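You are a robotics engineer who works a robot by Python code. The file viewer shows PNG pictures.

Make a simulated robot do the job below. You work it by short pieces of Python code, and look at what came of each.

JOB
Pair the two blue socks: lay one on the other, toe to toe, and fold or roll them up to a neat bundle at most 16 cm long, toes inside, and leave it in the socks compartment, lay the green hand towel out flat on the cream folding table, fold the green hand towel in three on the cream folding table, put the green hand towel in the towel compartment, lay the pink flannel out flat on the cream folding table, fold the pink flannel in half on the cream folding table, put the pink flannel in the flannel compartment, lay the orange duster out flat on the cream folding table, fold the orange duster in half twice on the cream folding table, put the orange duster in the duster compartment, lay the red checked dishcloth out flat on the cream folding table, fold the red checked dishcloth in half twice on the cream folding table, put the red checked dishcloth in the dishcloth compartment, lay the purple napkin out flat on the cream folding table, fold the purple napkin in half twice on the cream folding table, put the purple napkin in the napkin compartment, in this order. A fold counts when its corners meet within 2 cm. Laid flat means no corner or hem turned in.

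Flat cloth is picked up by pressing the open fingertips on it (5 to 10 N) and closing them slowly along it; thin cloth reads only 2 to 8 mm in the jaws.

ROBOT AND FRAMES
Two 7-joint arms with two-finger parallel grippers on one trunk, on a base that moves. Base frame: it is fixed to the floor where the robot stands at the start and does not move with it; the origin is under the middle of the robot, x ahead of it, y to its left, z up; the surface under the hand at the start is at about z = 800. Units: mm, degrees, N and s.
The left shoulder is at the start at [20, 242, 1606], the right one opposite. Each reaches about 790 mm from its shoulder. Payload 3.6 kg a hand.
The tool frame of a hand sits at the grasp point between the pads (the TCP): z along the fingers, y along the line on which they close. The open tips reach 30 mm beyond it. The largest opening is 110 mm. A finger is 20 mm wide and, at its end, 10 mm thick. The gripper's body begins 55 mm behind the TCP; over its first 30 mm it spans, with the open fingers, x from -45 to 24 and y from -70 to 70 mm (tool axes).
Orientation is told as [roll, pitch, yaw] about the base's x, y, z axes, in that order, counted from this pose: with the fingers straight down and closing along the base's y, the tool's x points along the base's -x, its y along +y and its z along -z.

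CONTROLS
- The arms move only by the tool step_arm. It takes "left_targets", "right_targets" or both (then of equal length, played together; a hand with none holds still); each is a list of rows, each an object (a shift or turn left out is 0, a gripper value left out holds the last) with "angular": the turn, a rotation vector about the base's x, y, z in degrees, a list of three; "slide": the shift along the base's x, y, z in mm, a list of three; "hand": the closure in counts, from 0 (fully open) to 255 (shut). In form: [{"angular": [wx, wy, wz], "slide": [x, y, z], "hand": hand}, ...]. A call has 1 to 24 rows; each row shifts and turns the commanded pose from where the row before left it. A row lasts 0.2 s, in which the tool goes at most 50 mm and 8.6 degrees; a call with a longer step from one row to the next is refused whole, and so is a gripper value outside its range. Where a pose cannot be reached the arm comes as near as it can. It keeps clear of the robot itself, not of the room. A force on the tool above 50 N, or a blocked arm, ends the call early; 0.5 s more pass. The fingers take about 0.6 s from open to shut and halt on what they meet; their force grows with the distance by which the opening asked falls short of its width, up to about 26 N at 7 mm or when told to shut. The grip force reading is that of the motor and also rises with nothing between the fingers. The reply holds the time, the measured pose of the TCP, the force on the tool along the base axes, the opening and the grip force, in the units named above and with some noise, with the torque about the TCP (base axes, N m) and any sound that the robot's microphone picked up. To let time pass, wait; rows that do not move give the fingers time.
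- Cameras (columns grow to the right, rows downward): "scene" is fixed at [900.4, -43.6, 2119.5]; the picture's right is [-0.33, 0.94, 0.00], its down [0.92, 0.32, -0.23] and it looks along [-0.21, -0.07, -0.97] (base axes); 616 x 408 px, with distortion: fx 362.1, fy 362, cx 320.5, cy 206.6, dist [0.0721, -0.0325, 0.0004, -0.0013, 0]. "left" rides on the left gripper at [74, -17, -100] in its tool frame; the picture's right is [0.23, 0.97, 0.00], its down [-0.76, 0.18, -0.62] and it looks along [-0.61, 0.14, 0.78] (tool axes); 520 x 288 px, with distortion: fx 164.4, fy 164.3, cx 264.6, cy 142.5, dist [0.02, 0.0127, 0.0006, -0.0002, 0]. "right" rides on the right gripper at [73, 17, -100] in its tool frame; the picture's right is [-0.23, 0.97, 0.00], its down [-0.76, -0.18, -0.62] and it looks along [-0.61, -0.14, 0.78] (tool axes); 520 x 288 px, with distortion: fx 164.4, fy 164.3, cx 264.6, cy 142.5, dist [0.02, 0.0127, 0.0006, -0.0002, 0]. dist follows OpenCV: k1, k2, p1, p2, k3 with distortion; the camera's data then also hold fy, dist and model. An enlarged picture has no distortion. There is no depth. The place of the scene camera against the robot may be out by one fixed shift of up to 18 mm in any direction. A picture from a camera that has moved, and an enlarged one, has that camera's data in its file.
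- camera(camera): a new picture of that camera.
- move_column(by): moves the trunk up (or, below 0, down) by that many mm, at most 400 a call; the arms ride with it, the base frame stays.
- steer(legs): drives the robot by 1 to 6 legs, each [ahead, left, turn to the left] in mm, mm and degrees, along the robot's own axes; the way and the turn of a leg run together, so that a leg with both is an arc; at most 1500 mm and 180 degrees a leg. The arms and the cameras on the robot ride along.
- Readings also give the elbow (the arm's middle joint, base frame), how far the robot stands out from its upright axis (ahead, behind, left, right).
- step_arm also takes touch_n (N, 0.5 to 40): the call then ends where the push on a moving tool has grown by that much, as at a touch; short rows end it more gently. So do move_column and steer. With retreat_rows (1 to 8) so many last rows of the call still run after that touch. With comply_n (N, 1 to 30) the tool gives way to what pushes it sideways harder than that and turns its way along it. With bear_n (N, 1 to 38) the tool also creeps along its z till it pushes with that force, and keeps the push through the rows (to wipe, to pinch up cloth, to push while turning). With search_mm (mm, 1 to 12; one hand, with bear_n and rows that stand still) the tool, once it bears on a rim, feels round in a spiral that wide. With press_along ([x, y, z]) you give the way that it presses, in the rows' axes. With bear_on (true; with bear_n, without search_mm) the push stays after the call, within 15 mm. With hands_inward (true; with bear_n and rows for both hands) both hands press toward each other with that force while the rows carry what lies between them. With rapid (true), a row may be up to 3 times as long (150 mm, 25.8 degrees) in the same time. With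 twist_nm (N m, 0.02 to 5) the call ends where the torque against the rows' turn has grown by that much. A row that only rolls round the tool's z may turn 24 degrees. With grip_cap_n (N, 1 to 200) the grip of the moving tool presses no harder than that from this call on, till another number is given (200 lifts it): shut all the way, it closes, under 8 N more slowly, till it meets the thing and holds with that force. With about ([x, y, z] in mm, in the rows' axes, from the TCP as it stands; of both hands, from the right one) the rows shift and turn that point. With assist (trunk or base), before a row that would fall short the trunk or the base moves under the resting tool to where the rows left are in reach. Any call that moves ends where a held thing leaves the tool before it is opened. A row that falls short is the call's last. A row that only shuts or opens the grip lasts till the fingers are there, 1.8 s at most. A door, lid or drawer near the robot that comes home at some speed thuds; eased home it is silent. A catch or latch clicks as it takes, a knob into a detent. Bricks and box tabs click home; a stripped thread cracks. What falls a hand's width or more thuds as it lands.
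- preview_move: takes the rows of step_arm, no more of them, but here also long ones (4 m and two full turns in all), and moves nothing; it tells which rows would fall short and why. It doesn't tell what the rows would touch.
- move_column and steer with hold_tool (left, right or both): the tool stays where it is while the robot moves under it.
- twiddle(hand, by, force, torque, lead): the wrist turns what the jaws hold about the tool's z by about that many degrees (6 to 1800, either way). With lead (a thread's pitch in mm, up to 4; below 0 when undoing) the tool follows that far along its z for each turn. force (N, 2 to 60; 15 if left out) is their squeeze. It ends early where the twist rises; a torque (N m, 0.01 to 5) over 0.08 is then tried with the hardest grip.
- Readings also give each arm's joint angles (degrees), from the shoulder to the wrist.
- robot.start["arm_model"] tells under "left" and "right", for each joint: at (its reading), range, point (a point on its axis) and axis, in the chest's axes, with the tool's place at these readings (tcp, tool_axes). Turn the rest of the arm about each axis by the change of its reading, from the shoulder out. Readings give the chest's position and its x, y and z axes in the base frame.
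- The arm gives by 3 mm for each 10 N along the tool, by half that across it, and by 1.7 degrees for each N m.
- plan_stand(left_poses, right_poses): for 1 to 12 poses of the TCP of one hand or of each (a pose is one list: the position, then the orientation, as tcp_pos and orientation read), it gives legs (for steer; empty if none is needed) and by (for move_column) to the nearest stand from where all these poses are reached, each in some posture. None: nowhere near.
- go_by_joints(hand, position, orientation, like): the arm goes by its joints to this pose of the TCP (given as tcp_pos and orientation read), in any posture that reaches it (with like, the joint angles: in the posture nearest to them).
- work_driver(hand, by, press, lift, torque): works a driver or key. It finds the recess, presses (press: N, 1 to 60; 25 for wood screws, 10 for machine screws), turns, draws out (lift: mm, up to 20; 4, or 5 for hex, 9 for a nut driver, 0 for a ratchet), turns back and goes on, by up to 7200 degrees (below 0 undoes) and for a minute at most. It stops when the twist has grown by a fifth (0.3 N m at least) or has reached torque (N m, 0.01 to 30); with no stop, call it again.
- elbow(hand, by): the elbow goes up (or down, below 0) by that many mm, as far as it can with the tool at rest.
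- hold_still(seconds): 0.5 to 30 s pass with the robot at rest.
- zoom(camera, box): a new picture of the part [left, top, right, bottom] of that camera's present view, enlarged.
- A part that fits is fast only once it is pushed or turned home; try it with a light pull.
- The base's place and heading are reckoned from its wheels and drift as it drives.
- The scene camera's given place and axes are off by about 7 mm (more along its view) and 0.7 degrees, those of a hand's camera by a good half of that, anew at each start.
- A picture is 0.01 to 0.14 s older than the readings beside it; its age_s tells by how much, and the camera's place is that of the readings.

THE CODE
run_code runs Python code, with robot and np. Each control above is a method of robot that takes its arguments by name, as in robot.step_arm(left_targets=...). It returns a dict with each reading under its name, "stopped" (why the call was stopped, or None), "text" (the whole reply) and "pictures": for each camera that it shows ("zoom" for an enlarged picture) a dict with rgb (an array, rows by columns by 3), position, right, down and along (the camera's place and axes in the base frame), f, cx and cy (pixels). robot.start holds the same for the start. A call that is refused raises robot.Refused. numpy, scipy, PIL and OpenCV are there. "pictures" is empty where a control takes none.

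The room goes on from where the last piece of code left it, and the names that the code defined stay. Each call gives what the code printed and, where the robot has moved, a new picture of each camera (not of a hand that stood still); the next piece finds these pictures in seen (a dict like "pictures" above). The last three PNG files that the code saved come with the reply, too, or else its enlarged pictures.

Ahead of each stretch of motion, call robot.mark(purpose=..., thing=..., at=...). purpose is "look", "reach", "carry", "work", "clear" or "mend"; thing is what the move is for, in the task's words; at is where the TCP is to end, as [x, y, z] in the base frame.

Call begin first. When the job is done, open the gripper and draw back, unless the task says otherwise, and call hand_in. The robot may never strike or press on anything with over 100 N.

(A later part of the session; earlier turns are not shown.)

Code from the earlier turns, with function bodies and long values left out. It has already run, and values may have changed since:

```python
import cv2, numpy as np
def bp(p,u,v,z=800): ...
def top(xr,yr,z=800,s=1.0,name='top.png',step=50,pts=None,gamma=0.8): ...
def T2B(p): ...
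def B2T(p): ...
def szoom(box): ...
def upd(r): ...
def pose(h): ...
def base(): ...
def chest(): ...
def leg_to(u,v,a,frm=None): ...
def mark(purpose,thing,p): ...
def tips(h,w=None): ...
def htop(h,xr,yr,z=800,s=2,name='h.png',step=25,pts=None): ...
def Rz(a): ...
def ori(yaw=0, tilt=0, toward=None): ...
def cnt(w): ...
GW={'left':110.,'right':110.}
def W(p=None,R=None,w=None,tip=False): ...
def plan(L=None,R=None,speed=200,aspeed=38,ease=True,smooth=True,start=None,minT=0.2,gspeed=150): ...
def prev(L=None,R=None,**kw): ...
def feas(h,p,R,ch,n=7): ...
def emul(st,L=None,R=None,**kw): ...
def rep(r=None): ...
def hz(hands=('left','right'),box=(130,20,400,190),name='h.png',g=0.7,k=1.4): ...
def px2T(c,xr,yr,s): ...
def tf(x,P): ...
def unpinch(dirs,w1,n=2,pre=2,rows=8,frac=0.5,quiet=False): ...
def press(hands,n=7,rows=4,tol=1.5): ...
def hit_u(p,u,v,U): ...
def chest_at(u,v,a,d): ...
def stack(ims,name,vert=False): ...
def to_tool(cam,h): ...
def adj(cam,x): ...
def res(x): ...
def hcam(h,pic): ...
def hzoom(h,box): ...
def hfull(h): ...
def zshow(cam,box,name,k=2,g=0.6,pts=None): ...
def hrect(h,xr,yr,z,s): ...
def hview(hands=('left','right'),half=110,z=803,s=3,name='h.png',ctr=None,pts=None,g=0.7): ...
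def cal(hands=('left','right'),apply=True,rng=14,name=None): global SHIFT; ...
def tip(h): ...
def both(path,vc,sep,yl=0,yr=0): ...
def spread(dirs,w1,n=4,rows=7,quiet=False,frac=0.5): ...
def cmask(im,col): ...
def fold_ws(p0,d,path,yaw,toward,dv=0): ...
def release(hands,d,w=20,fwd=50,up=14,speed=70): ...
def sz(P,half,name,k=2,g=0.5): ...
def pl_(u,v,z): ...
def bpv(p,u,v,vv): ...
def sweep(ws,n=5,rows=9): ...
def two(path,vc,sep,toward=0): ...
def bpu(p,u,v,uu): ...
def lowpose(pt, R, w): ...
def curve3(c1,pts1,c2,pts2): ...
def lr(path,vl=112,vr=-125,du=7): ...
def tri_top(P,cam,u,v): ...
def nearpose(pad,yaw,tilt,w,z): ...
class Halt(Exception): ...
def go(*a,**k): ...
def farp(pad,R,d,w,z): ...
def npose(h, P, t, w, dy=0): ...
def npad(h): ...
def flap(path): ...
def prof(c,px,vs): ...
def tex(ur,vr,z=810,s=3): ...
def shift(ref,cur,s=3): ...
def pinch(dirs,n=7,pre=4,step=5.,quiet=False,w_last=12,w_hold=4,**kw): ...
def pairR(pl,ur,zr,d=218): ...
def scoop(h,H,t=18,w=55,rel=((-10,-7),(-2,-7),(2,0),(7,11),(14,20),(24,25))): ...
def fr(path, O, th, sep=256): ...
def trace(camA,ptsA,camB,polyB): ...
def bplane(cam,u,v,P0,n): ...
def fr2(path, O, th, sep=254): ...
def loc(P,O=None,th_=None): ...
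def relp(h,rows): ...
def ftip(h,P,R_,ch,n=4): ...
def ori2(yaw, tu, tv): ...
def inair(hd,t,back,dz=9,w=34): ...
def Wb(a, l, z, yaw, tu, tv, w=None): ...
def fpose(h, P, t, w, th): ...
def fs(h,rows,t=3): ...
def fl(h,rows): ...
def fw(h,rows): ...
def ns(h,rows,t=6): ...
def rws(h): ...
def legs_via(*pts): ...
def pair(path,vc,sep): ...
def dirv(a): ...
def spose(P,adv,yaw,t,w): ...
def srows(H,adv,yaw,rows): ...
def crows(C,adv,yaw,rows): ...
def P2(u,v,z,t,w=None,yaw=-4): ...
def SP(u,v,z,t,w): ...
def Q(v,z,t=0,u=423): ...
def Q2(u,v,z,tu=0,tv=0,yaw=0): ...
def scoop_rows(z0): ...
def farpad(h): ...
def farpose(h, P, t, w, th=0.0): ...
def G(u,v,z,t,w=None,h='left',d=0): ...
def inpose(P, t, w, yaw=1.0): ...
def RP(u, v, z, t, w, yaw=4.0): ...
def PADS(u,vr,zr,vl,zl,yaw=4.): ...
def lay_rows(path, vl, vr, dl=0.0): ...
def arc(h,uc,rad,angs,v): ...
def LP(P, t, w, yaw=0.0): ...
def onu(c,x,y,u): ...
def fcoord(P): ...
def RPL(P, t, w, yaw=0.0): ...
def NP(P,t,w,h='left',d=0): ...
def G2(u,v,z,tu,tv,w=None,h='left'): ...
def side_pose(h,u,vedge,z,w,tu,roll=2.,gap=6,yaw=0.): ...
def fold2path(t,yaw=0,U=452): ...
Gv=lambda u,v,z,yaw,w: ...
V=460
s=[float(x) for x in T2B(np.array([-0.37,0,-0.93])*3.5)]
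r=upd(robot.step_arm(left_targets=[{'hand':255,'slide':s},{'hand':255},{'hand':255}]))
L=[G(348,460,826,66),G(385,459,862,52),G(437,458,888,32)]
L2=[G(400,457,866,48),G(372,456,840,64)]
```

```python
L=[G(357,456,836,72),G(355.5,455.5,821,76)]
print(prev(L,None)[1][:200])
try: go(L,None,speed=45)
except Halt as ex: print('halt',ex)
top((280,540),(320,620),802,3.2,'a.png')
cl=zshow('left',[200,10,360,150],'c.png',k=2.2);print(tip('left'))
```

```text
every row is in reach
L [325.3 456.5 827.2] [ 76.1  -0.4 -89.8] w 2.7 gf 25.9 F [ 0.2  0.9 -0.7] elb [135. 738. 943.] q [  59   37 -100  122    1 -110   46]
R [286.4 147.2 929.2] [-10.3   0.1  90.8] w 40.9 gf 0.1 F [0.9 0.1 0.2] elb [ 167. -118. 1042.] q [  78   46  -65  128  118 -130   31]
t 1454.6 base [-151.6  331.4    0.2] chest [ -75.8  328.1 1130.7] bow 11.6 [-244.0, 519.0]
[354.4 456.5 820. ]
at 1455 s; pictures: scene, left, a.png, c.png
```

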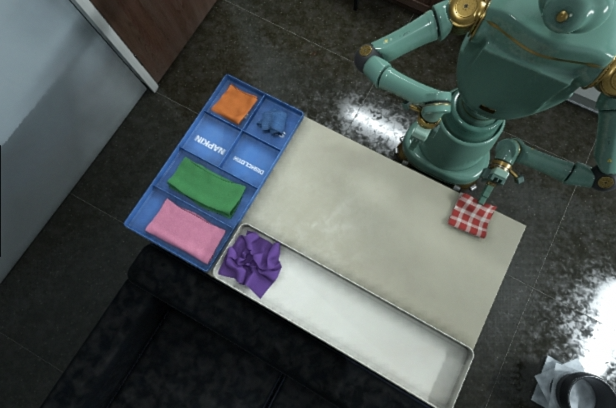

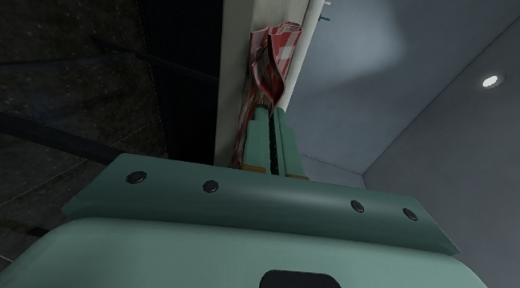

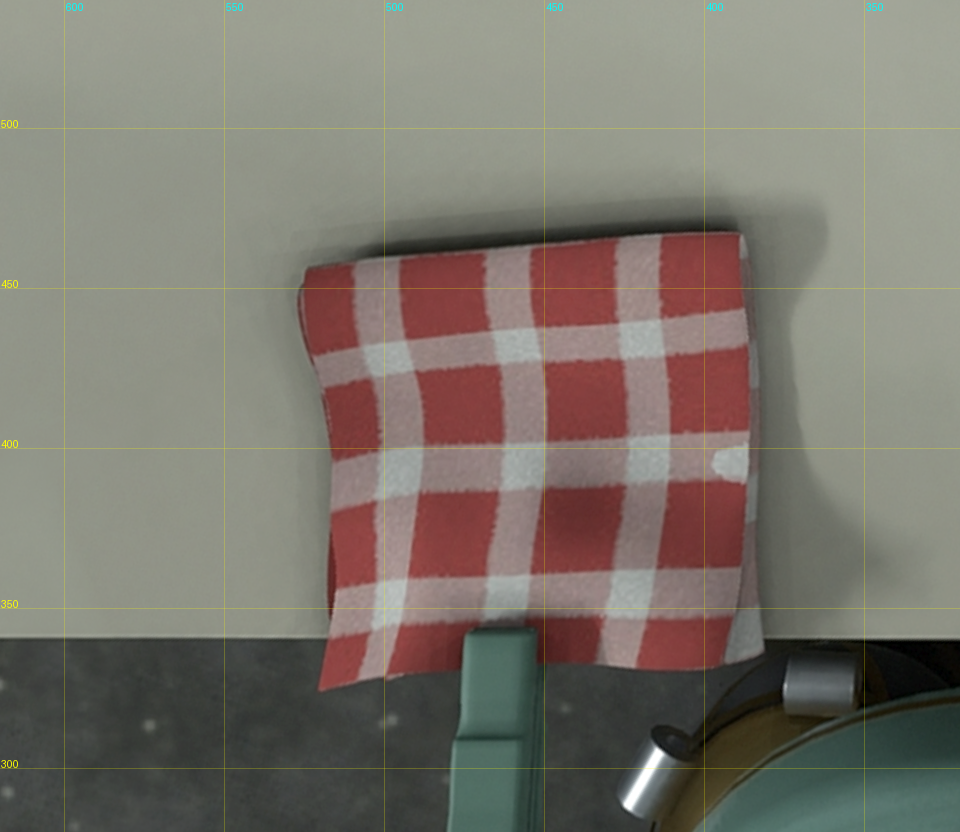

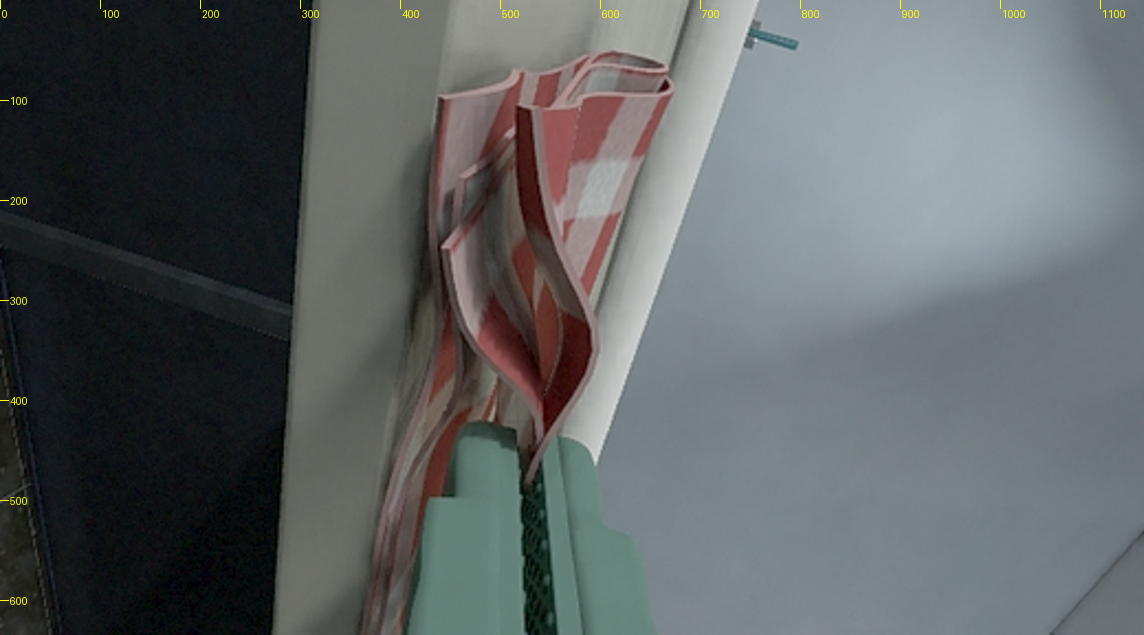

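```python
V=457
L=[NP([358,V,819],74,16),NP([358,V,819],72,34),NP([346,V,819],68,44),NP([332,V,818],64,48),NP([318,V,820],60,50)]
print(prev(L,None)[1][:200])
mark('clear','red checked dishcloth',L[-1][0])
try: go(L,None,speed=50)
except Halt as ex: print('halt',ex)
top((280,540),(320,620),802,3.2,'a.png')
cl=zshow('left',[200,10,360,150],'c.png',k=2.2);print(tip('left'))
```

```text
every row is in reach
L [304.3 456.9 855.9] [ 60.1   0.4 -90.3] w 52.2 gf 0.1 F [0.2 0.4 0.1] elb [135. 747. 951.] q [  59   39  -89  134   26 -116   36]
R [286.4 147.1 929.2] [-10.3   0.1  90.8] w 40.9 gf 0.0 F [ 1.  -1.   0.5] elb [ 167. -118. 1042.] q [  78   46  -65  128  118 -130   31]
t 1456.5 base [-151.6  331.4    0.2] chest [ -75.7  328.2 1130.7] bow 11.6 [-244.0, 519.0]
[330.3 456.8 840.9]
at 1457 s; pictures: scene, left, a.png, c.png
```

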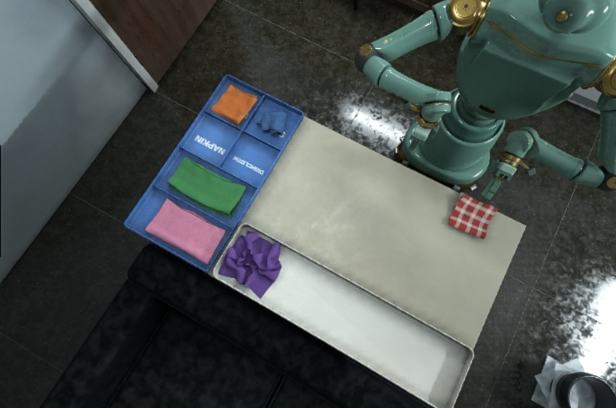

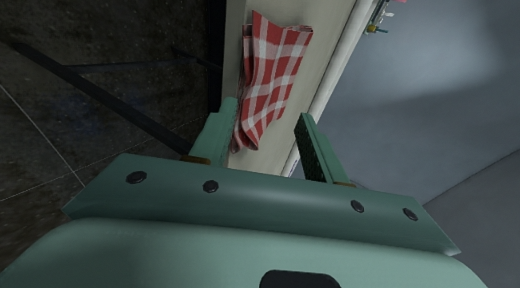

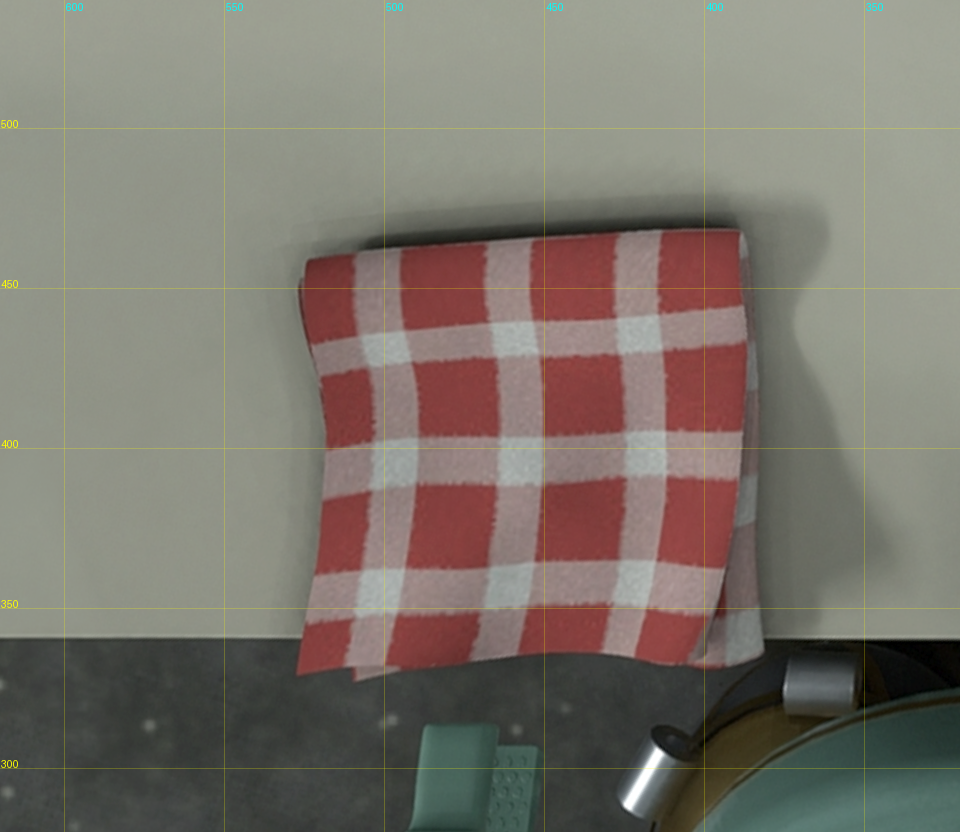

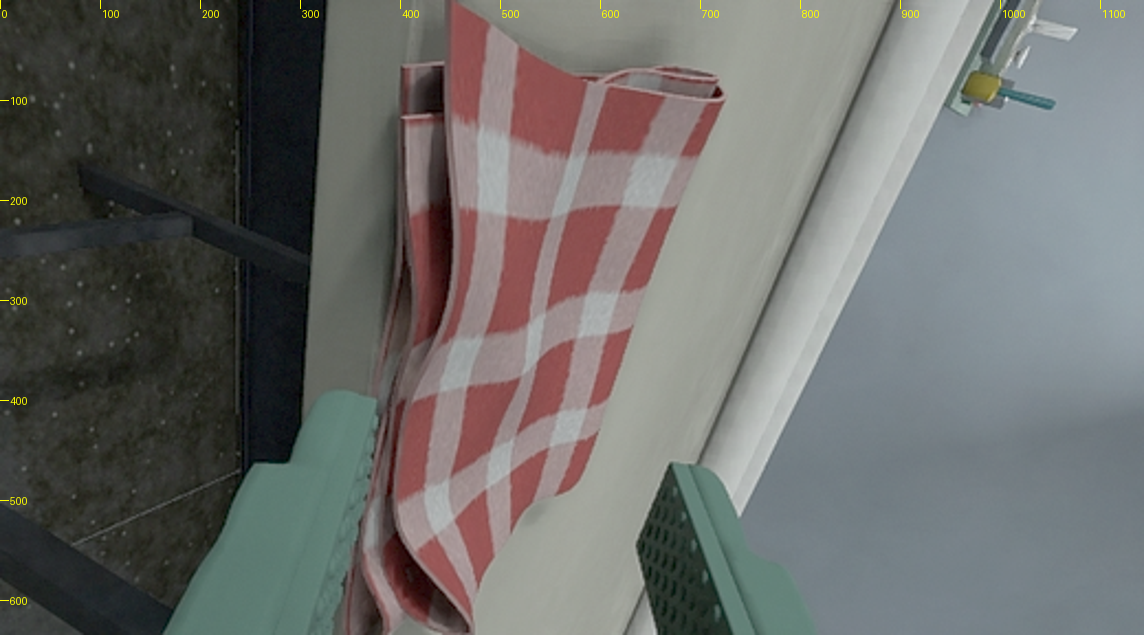

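```python
upd(robot.hold_still(seconds=1))
c3=zshow('left',[230,0,290,50],'c.png',k=2.2)
cs=sz([340,505,808],9,'a.png',g=0.7)
print(tri_top([329,527,802],cl,452,-3),tri_top([327,509,802],cl,403,116),bp(cl,403,65,802.5))
```

```text
(array([333.1, 524.3, 811.4]), 0.4) (array([329.6, 507.9, 807.7]), 0.7) [335.9 514.5 802.5]
at 1458 s; pictures: scene, c.png, a.png
```

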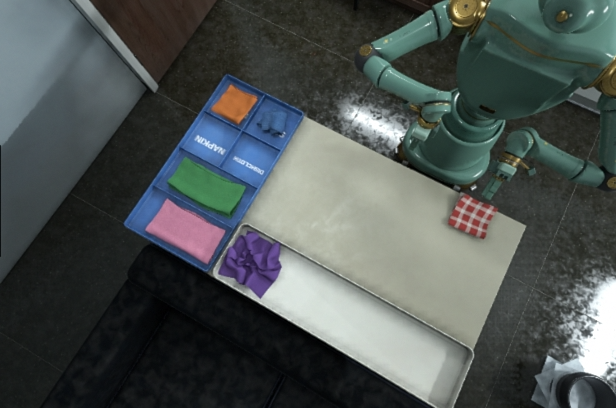

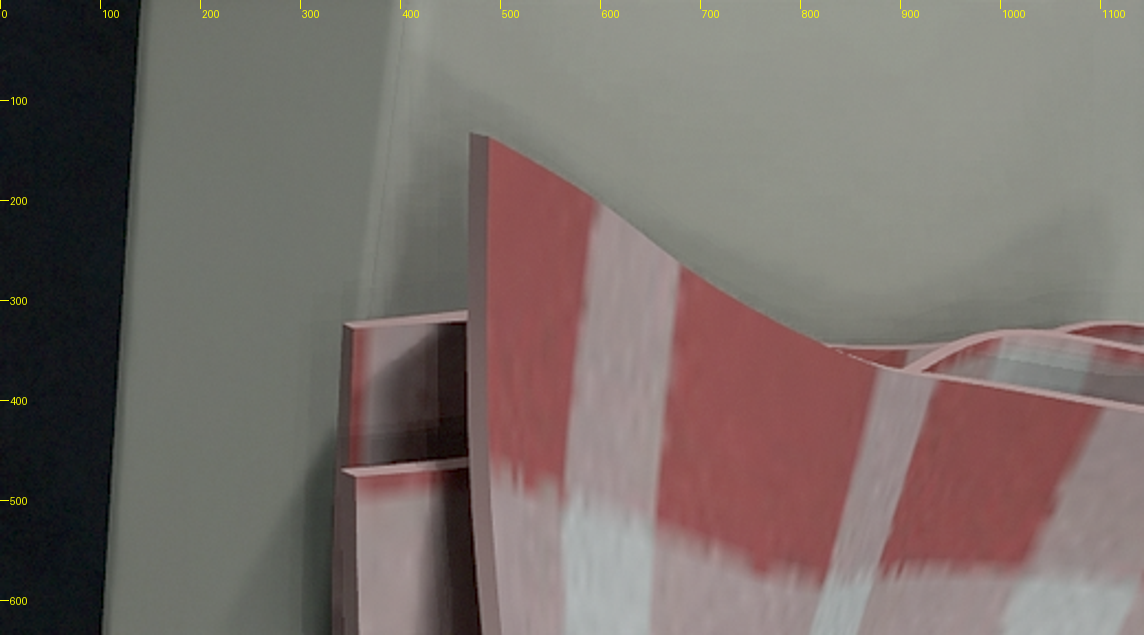

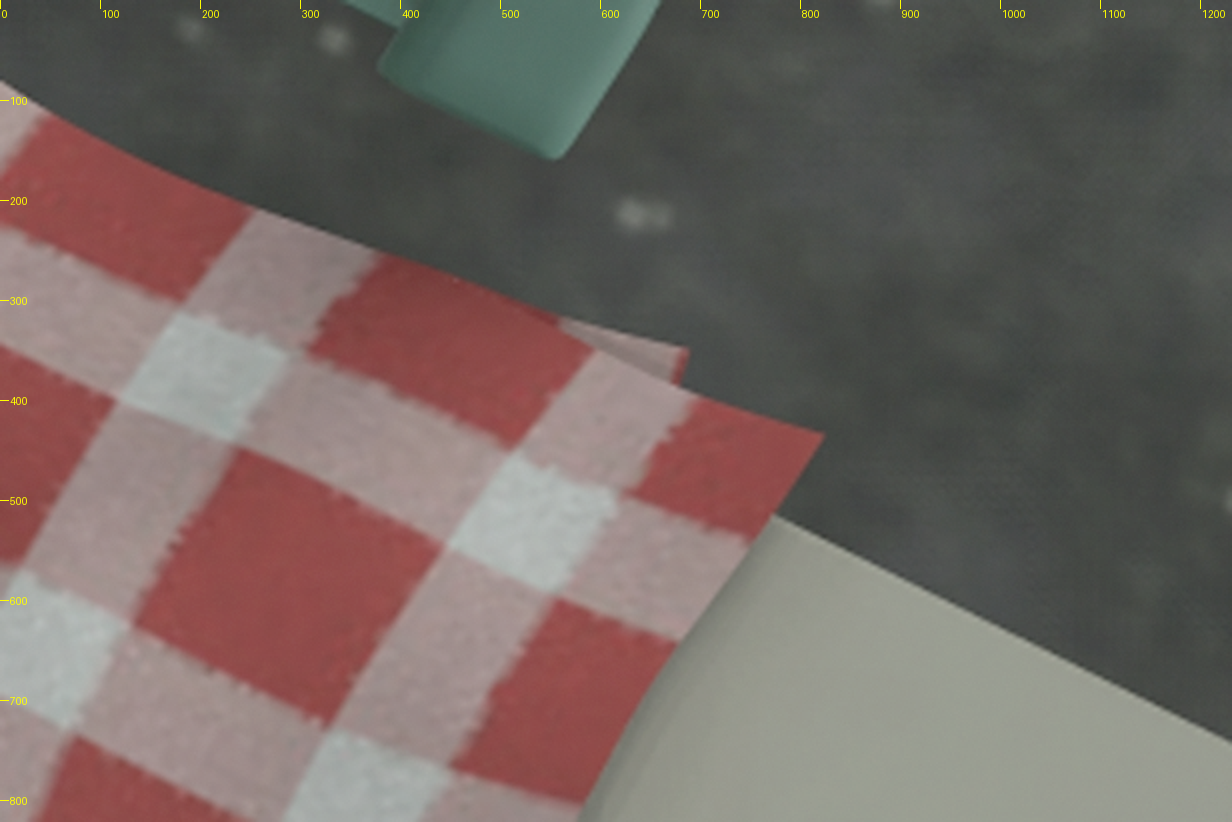

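```python
def sidelay(U,dv):
    return [P2(U,dv-33,995,0,None,0),P2(U,dv-33,922,4,None,0),P2(U,dv+3,914,22,None,0),P2(U,dv+43,896,36,None,0),P2(U,dv+77,868,46,None,0),P2(U,dv+105,843,51,None,0),P2(U,dv+122,820,51,None,0),LP([U,dv+135,817],46,30),LP([U,dv+150,830],36,30),P2(U,dv+150,900,20,30,0)]
for st in [(-20,-520,0,480),(20,-560,0,480),(40,-520,0,480),(60,-600,0,480),(0,-600,0,480),(20,-470,0,480),(80,-480,0,480)]:
    print(st,emul(st,sidelay(586,-452))[:200])
```

```text
(-20, -520, 0, 480) ok
(20, -560, 0, 480) ok
(40, -520, 0, 480) ok
(60, -600, 0, 480) ok
(0, -600, 0, 480) ok
(20, -470, 0, 480) ok
(80, -480, 0, 480) ok
at 1458 s; pictures: scene
```

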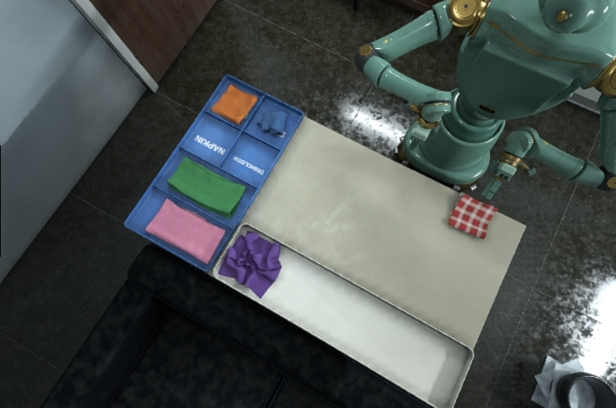

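```python
L=[G(360,461,856,36,50),G(404,464,846,8,50),G(412,465,826,0,50),G(412,465,811,0,50)]
mark('reach','red checked dishcloth',L[-1][0])
go(L,None,speed=120,quiet=True)
r=press(['left'],n=3.5)
mark('work','red checked dishcloth',pose('left')[0]+[-24,0,0])
r=upd(robot.step_arm(left_targets=[{'slide':[float(x) for x in T2B(np.array([-25/3,0,0]))]}]*3,bear_n=3.5));print(tip('left'))
p=tip('left');V=466
L=[G(p[0],p[1],822,0,50),G(358,V,852,18,52),G(318,V,846,44,54),NP([288,V,790],68,56),NP([292,V,776],72,56)]
print(prev(L,None)[1][:200])
mark('reach','red checked dishcloth',L[-1][0])
go(L,None,speed=130)
top((280,540),(320,620),802,3.2,'a.png')
cl=zshow('left',[190,10,370,160],'c.png',k=2.2)
```

```text
[387.7 464.6 803.9]
every row is in reach
L [270.7 467.8 809.9] [ 71.3  -0.2 -89.8] w 55.9 gf 0.0 F [-0.2  0.1  0. ] elb [112. 749. 932.] q [  54   40 -104  129    1 -116   48]
R [286.4 147.2 929.2] [-10.3   0.1  90.8] w 40.9 gf 0.1 F [-0.3 -0.2 -0.7] elb [ 167. -118. 1042.] q [  78   46  -65  129  118 -130   31]
t 1466.1 base [-151.6  331.4    0.2] chest [ -75.5  328.2 1130. ] bow 11.7 [-244.0, 519.0]
at 1466 s; pictures: scene, left, a.png, c.png
```

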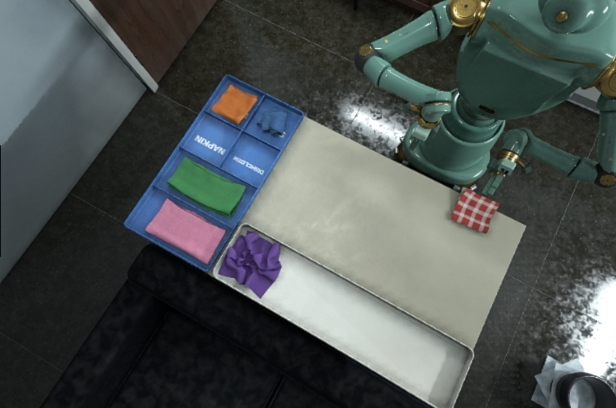

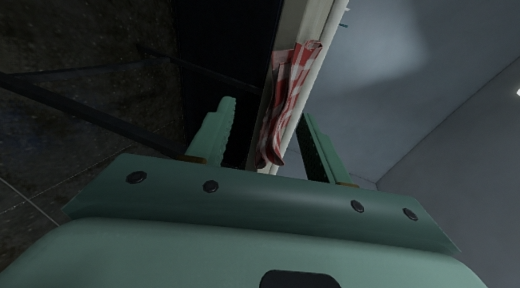

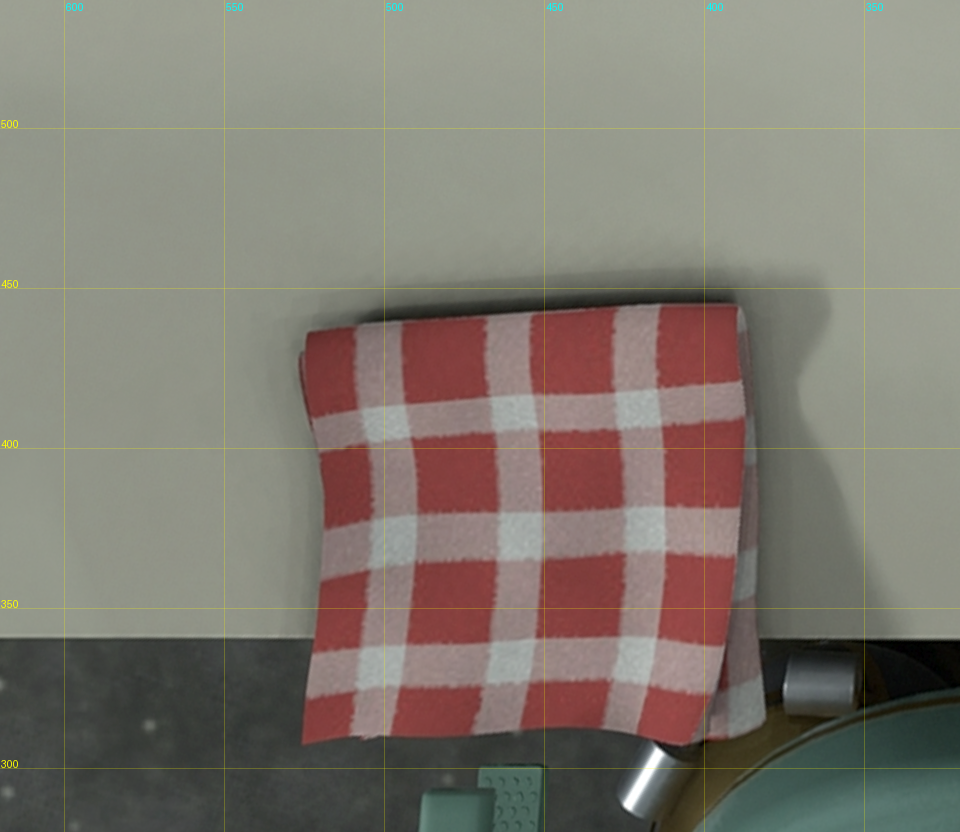

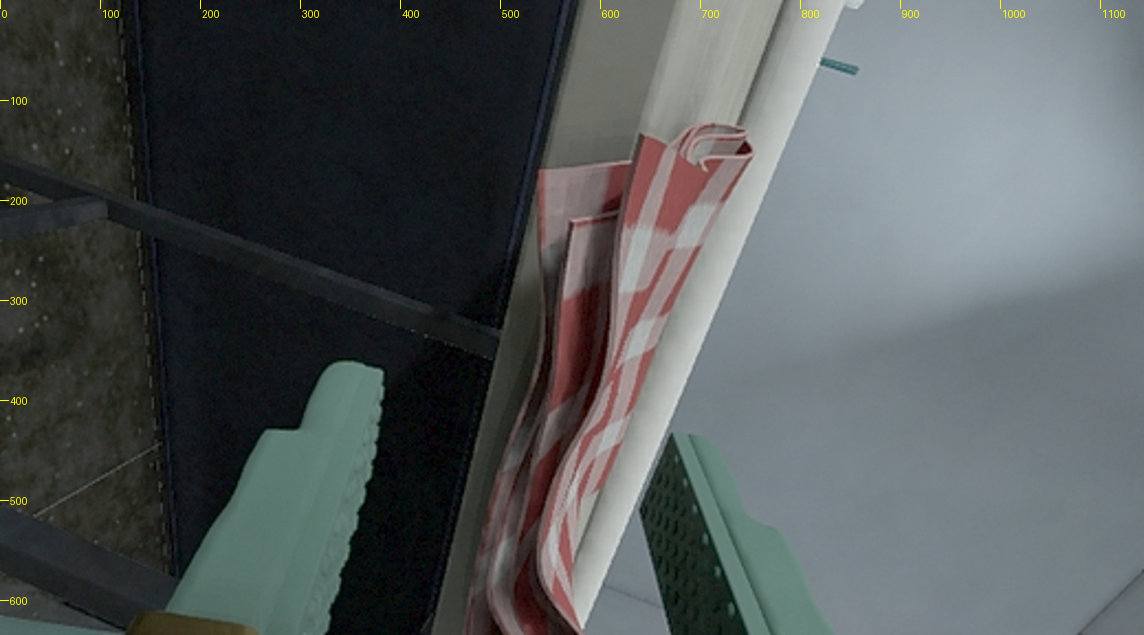

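```python
V=465
L=[NP([337,V,775],72,56),NP([337.5,V,790],72,40),NP([338,V,799],72,24),NP([338.5,V,802],72,14)]
mark('reach','red checked dishcloth',L[-1][0])
go(L[:1],None,speed=80,quiet=True)
go(L[1:],None,speed=50,quiet=True)
s=[float(x) for x in T2B(np.array([-0.31,0,-0.95])*3.5)]
r=upd(robot.step_arm(left_targets=[{'hand':255,'slide':s},{'hand':255},{'hand':255}]));GW['left']=0;rep(r)
print(tip('left'))
top((280,540),(320,620),802,3.2,'a.png')
cl=zshow('left',[200,10,360,150],'c.png',k=2.2)
```

```text
L [309.6 463.8 815.9] [ 71.8   0.1 -90.2] w 4.4 gf 26.0 F [-0.2 -0.3 -0.8] elb [131. 746. 948.] q [  59   39 -102  125    4 -111   46]
R [286.4 147.2 929.2] [-10.3   0.1  90.8] w 40.9 gf 0.1 F [-0.4 -0.5  0.3] elb [ 167. -118. 1042.] q [  78   46  -65  129  118 -130   31]
t 1469.0 base [-151.6  331.4    0.2] chest [ -75.5  328.2 1130. ] bow 11.7 [-244.0, 519.0]
[338.1 463.7 806.5]
at 1469 s; pictures: scene, left, a.png, c.png
```

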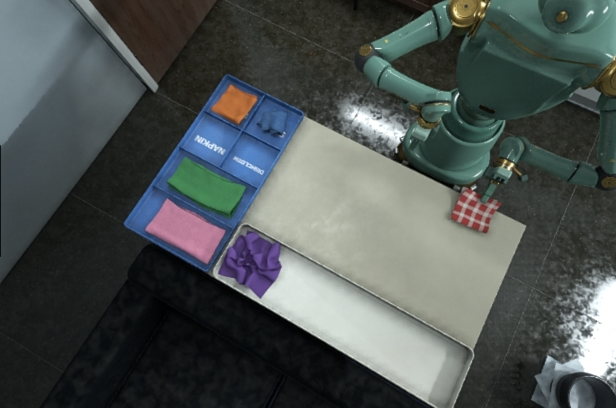

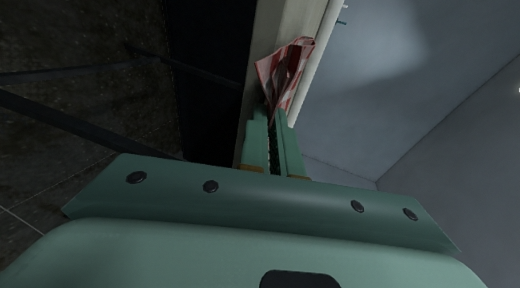

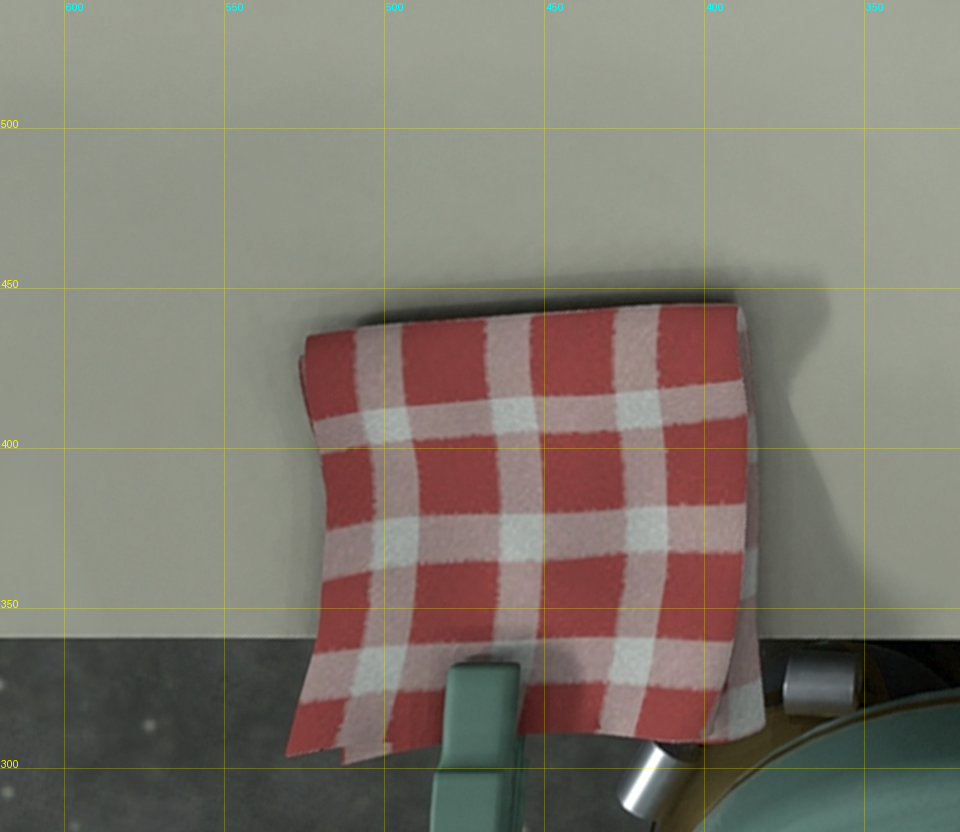

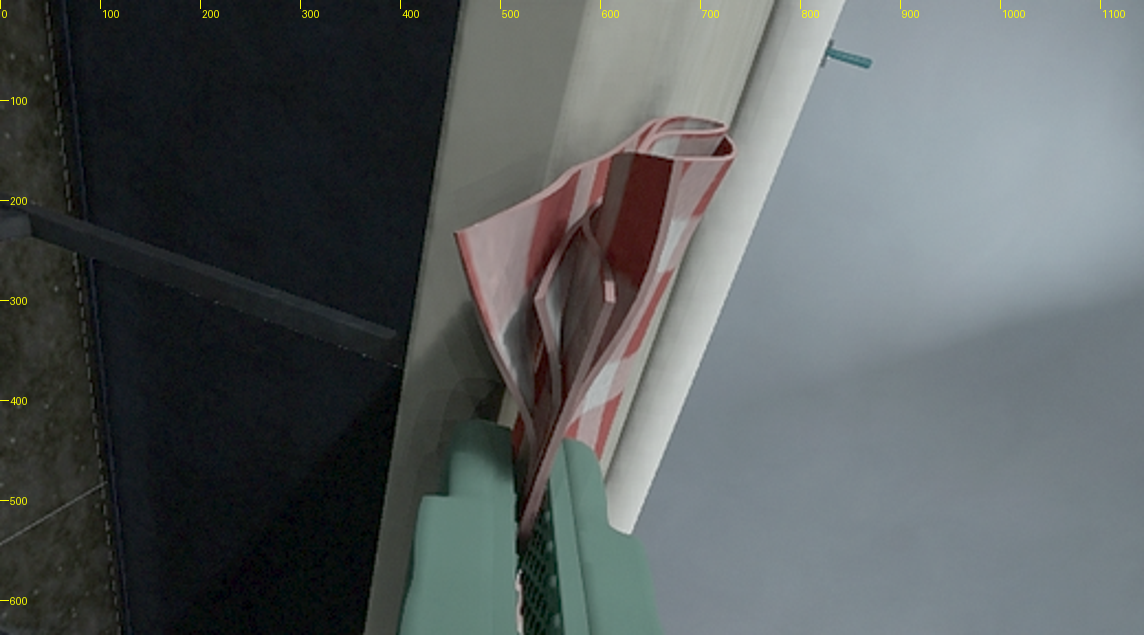

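```python
V=464
L=[G(360,V,832,62),G(393,V,880,42),G(424,V,926,20),W([430,440,965],ori(-60,8,20),tip=True),W([422,395,985],ori(-25,3,0),tip=True),P2(414,350,990,0,None,0)]
print(prev(L,None)[1][:200])
mark('carry','red checked dishcloth',P2(586,-330,820,51,None,0)[0])
try: go(L,None,speed=130)
except Halt as ex: print('halt',ex)
cl=zshow('left',[160,0,400,170],'c.png',k=2.2)
cs=sz([414,350,930],30,'a.png',g=0.7)
```

```text
every row is in reach
L [ 414.9  349.5 1020.2] [0. 0. 0.] w 4.4 gf 25.9 F [-0.4 -1.2 -0.8] elb [ 247.  588. 1201.] q [ 116    8  -97   70  140 -110   96]
R [286.5 147.1 929.2] [-10.3   0.1  90.8] w 40.9 gf 0.0 F [0.2 0.1 0.3] elb [ 167. -118. 1042.] q [  78   46  -65  129  118 -130   31]
t 1473.7 base [-151.6  331.4    0.2] chest [ -75.3  328.1 1130.2] bow 11.7 [-244.0, 519.0]
at 1474 s; pictures: scene, left, c.png, a.png
```

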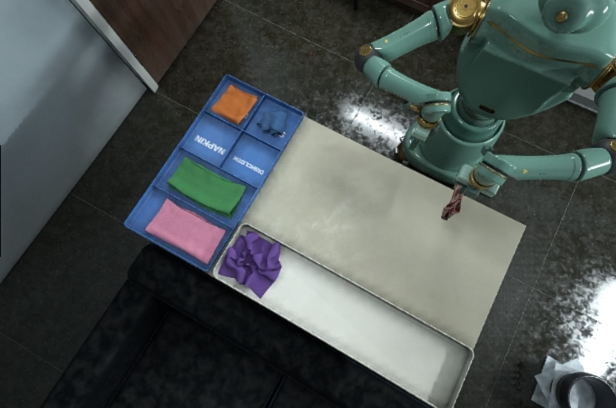

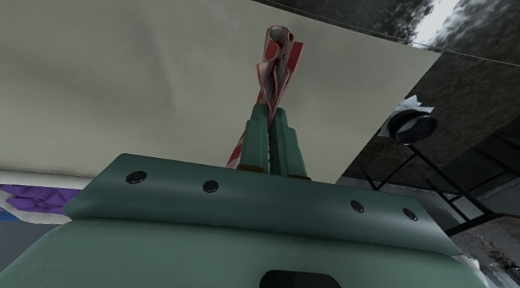

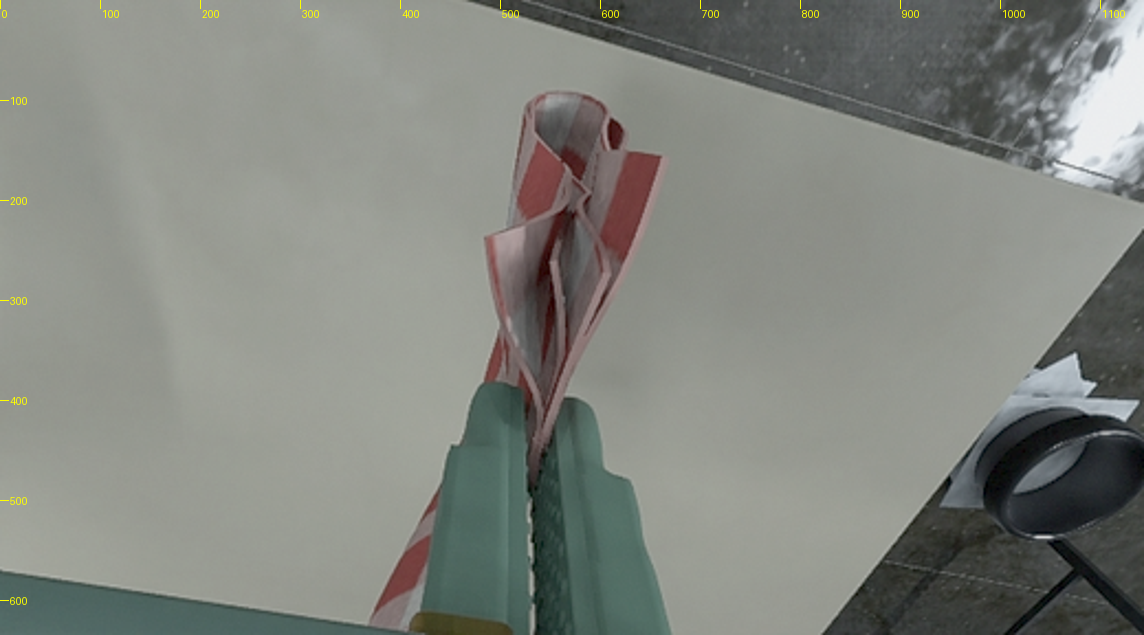

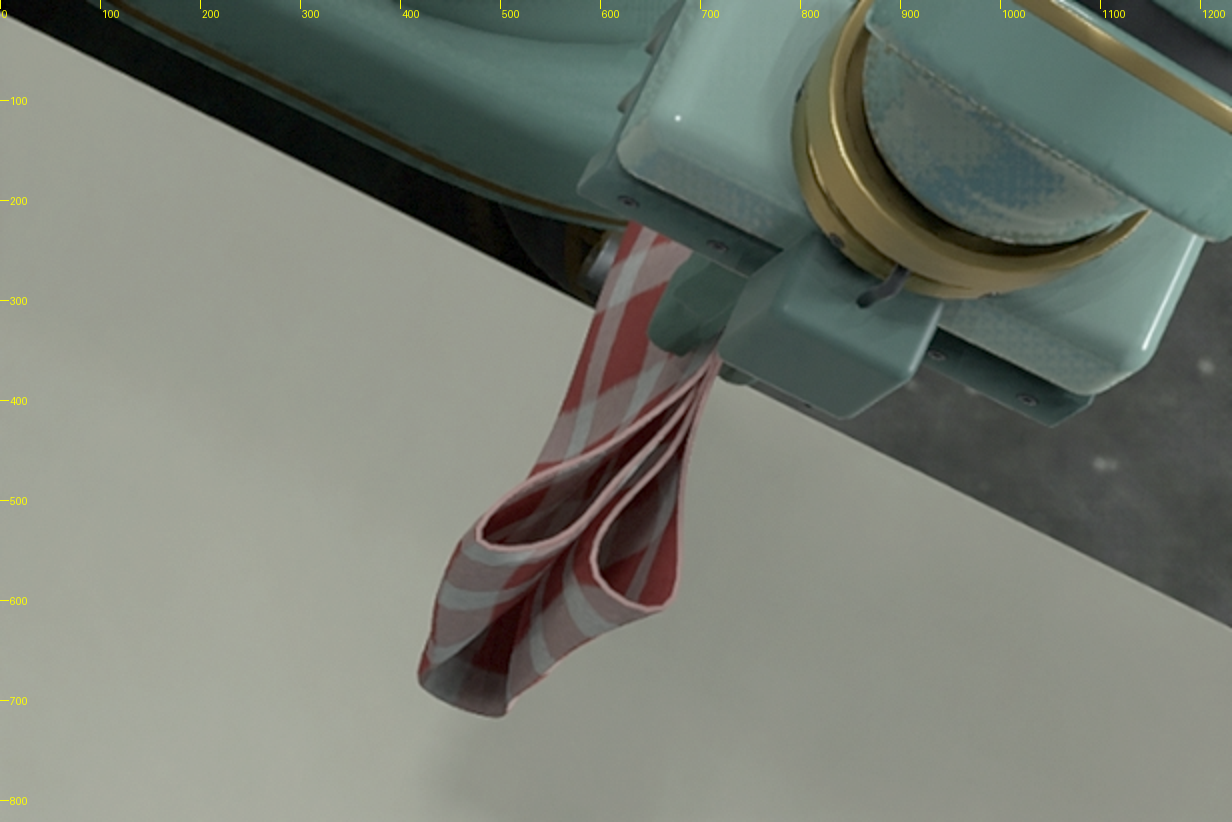

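```python
r=upd(robot.steer(legs=[leg_to(20,-480,0,frm=base())]));rep(r)
print(tip('left'),tip('right'))
cl=zshow('left',[100,0,440,190],'c.png',k=2.2)
top((330,900),(-680,-230),805,2.0,'a.png');
```

```text
L [ 595.7 -474.5 1018.9] [-0.1 -0.1  1.1] w 4.4 gf 25.8 F [ 0.  -0.2 -1.2] elb [ 427. -238. 1200.] q [ 116    8  -97   70  140 -110   96]
R [ 470.6 -678.9  928.8] [-10.3   0.2  91.4] w 40.9 gf 0.0 F [ 0.4 -0.1 -0.5] elb [ 351. -946. 1042.] q [  78   46  -65  129  118 -130   31]
t 1478.5 base [  31.4 -506.1    0.6] chest [ 106.1 -501.2 1131.3] bow 11.7 [-244.0, 519.0]
[ 595.8 -474.5  988.9] [ 476.  -678.9  899.3]
at 1480 s; pictures: scene, right, left, c.png, a.png
```

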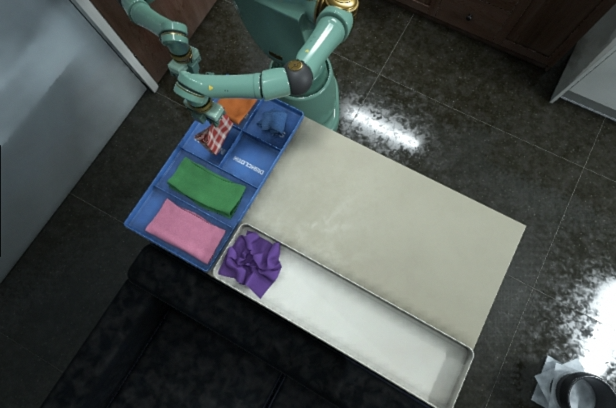

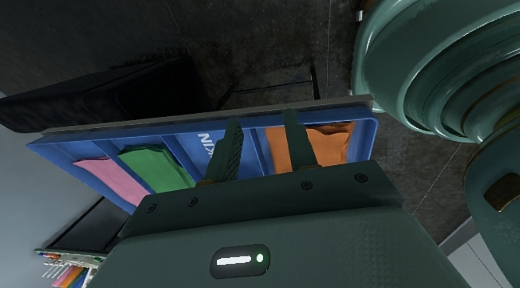

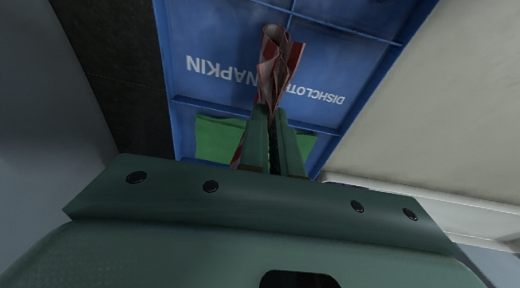

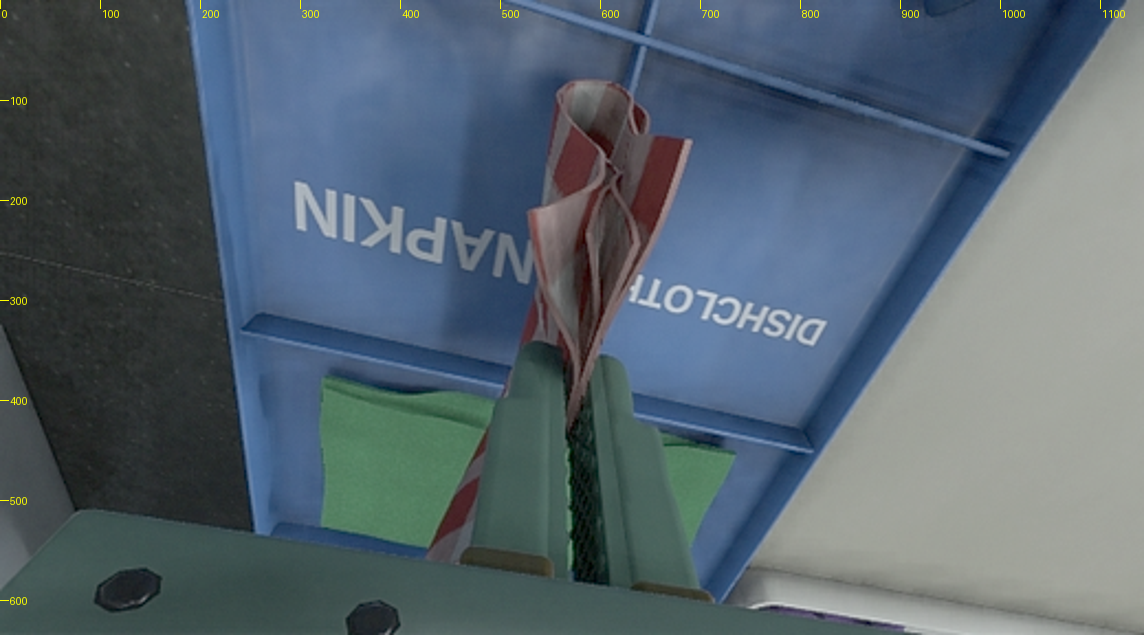

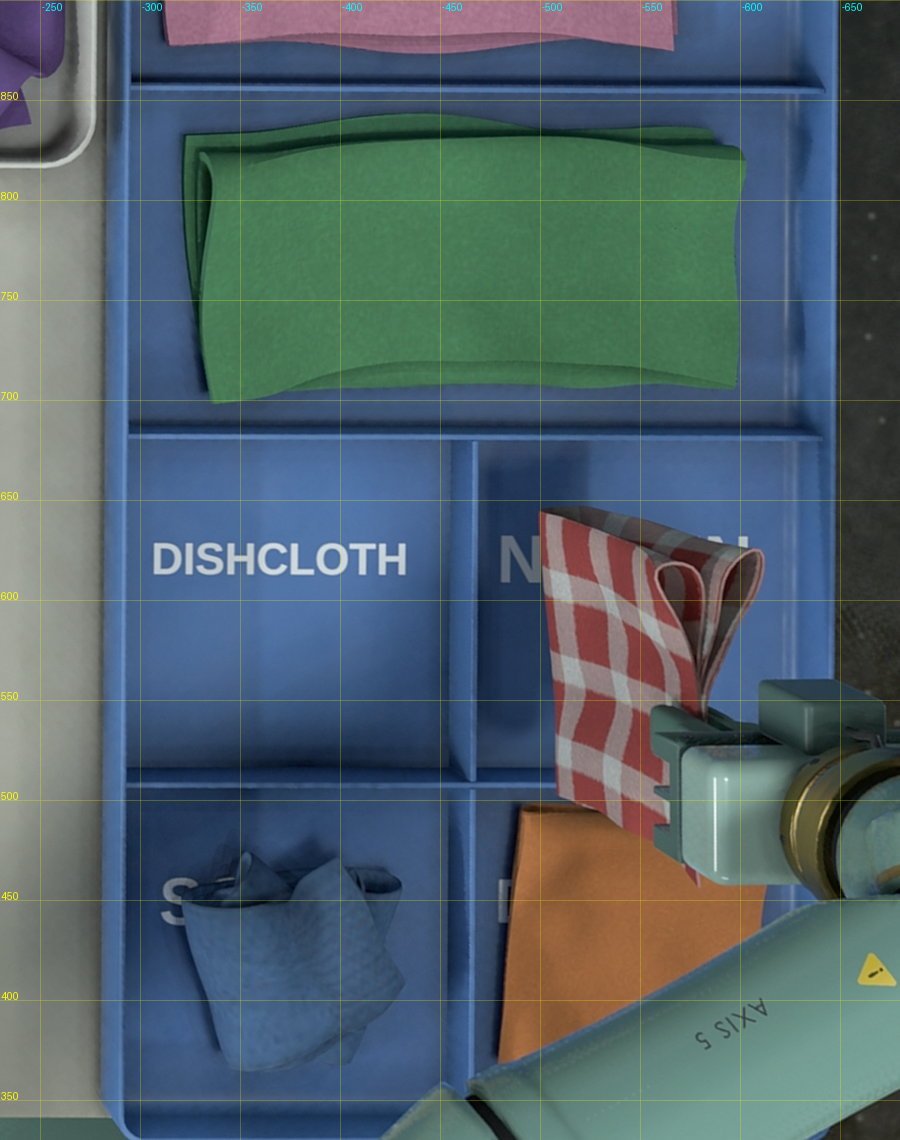

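```python
print(cl['position'])
for n,p in [('cross',(643,38)),('near-left',(1009,154)),('far-left',(812,451)),('far-right',(243,331)),('mid',(632,85))]: print(n,bp(cl,*p,828))
print('floor',bp(cl,805,432,805),bp(cl,262,314,805))
print(tri_top([507,-466,805],cl,643,38),tri_top([508,-293,805],cl,1009,154),tri_top([682,-294,805],cl,812,451))
print('bottom near',tri_top([502,-509,805],cl,592,80),[bp(cl,585,80,z) for z in (880,885,890)])
cs=sz([590,-475,930],34,'a.png',g=0.7)
print(tips('left')[:,:2].mean(1))
```

```text
[ 525.3 -492.6 1114.7]
cross [ 520. -457.  828.]
near-left [ 518.7 -282.8  828. ]
far-left [ 689.9 -282.2  828. ]
far-right [ 692.2 -625.9  828. ]
mid [ 535.9 -456.2  828. ]
floor [ 690.  -278.2  805. ] [ 691.9 -625.   805. ]
(array([ 517.5, -456.1,  831.3]), 2.9) (array([ 517.5, -285.3,  832.2]), 1.4) (array([ 686.8, -285.8,  833.1]), 0.2)
bottom near (array([ 531.3, -474.2,  887.2]), 5.2) [array([ 536.6, -478.9,  880. ]), array([ 536.3, -479.2,  885. ]), array([ 536.1, -479.5,  890. ])]
[[ 595.8 -476.7  988.9]
 [ 595.7 -472.3  988.9]]
at 1480 s; pictures: a.png
```

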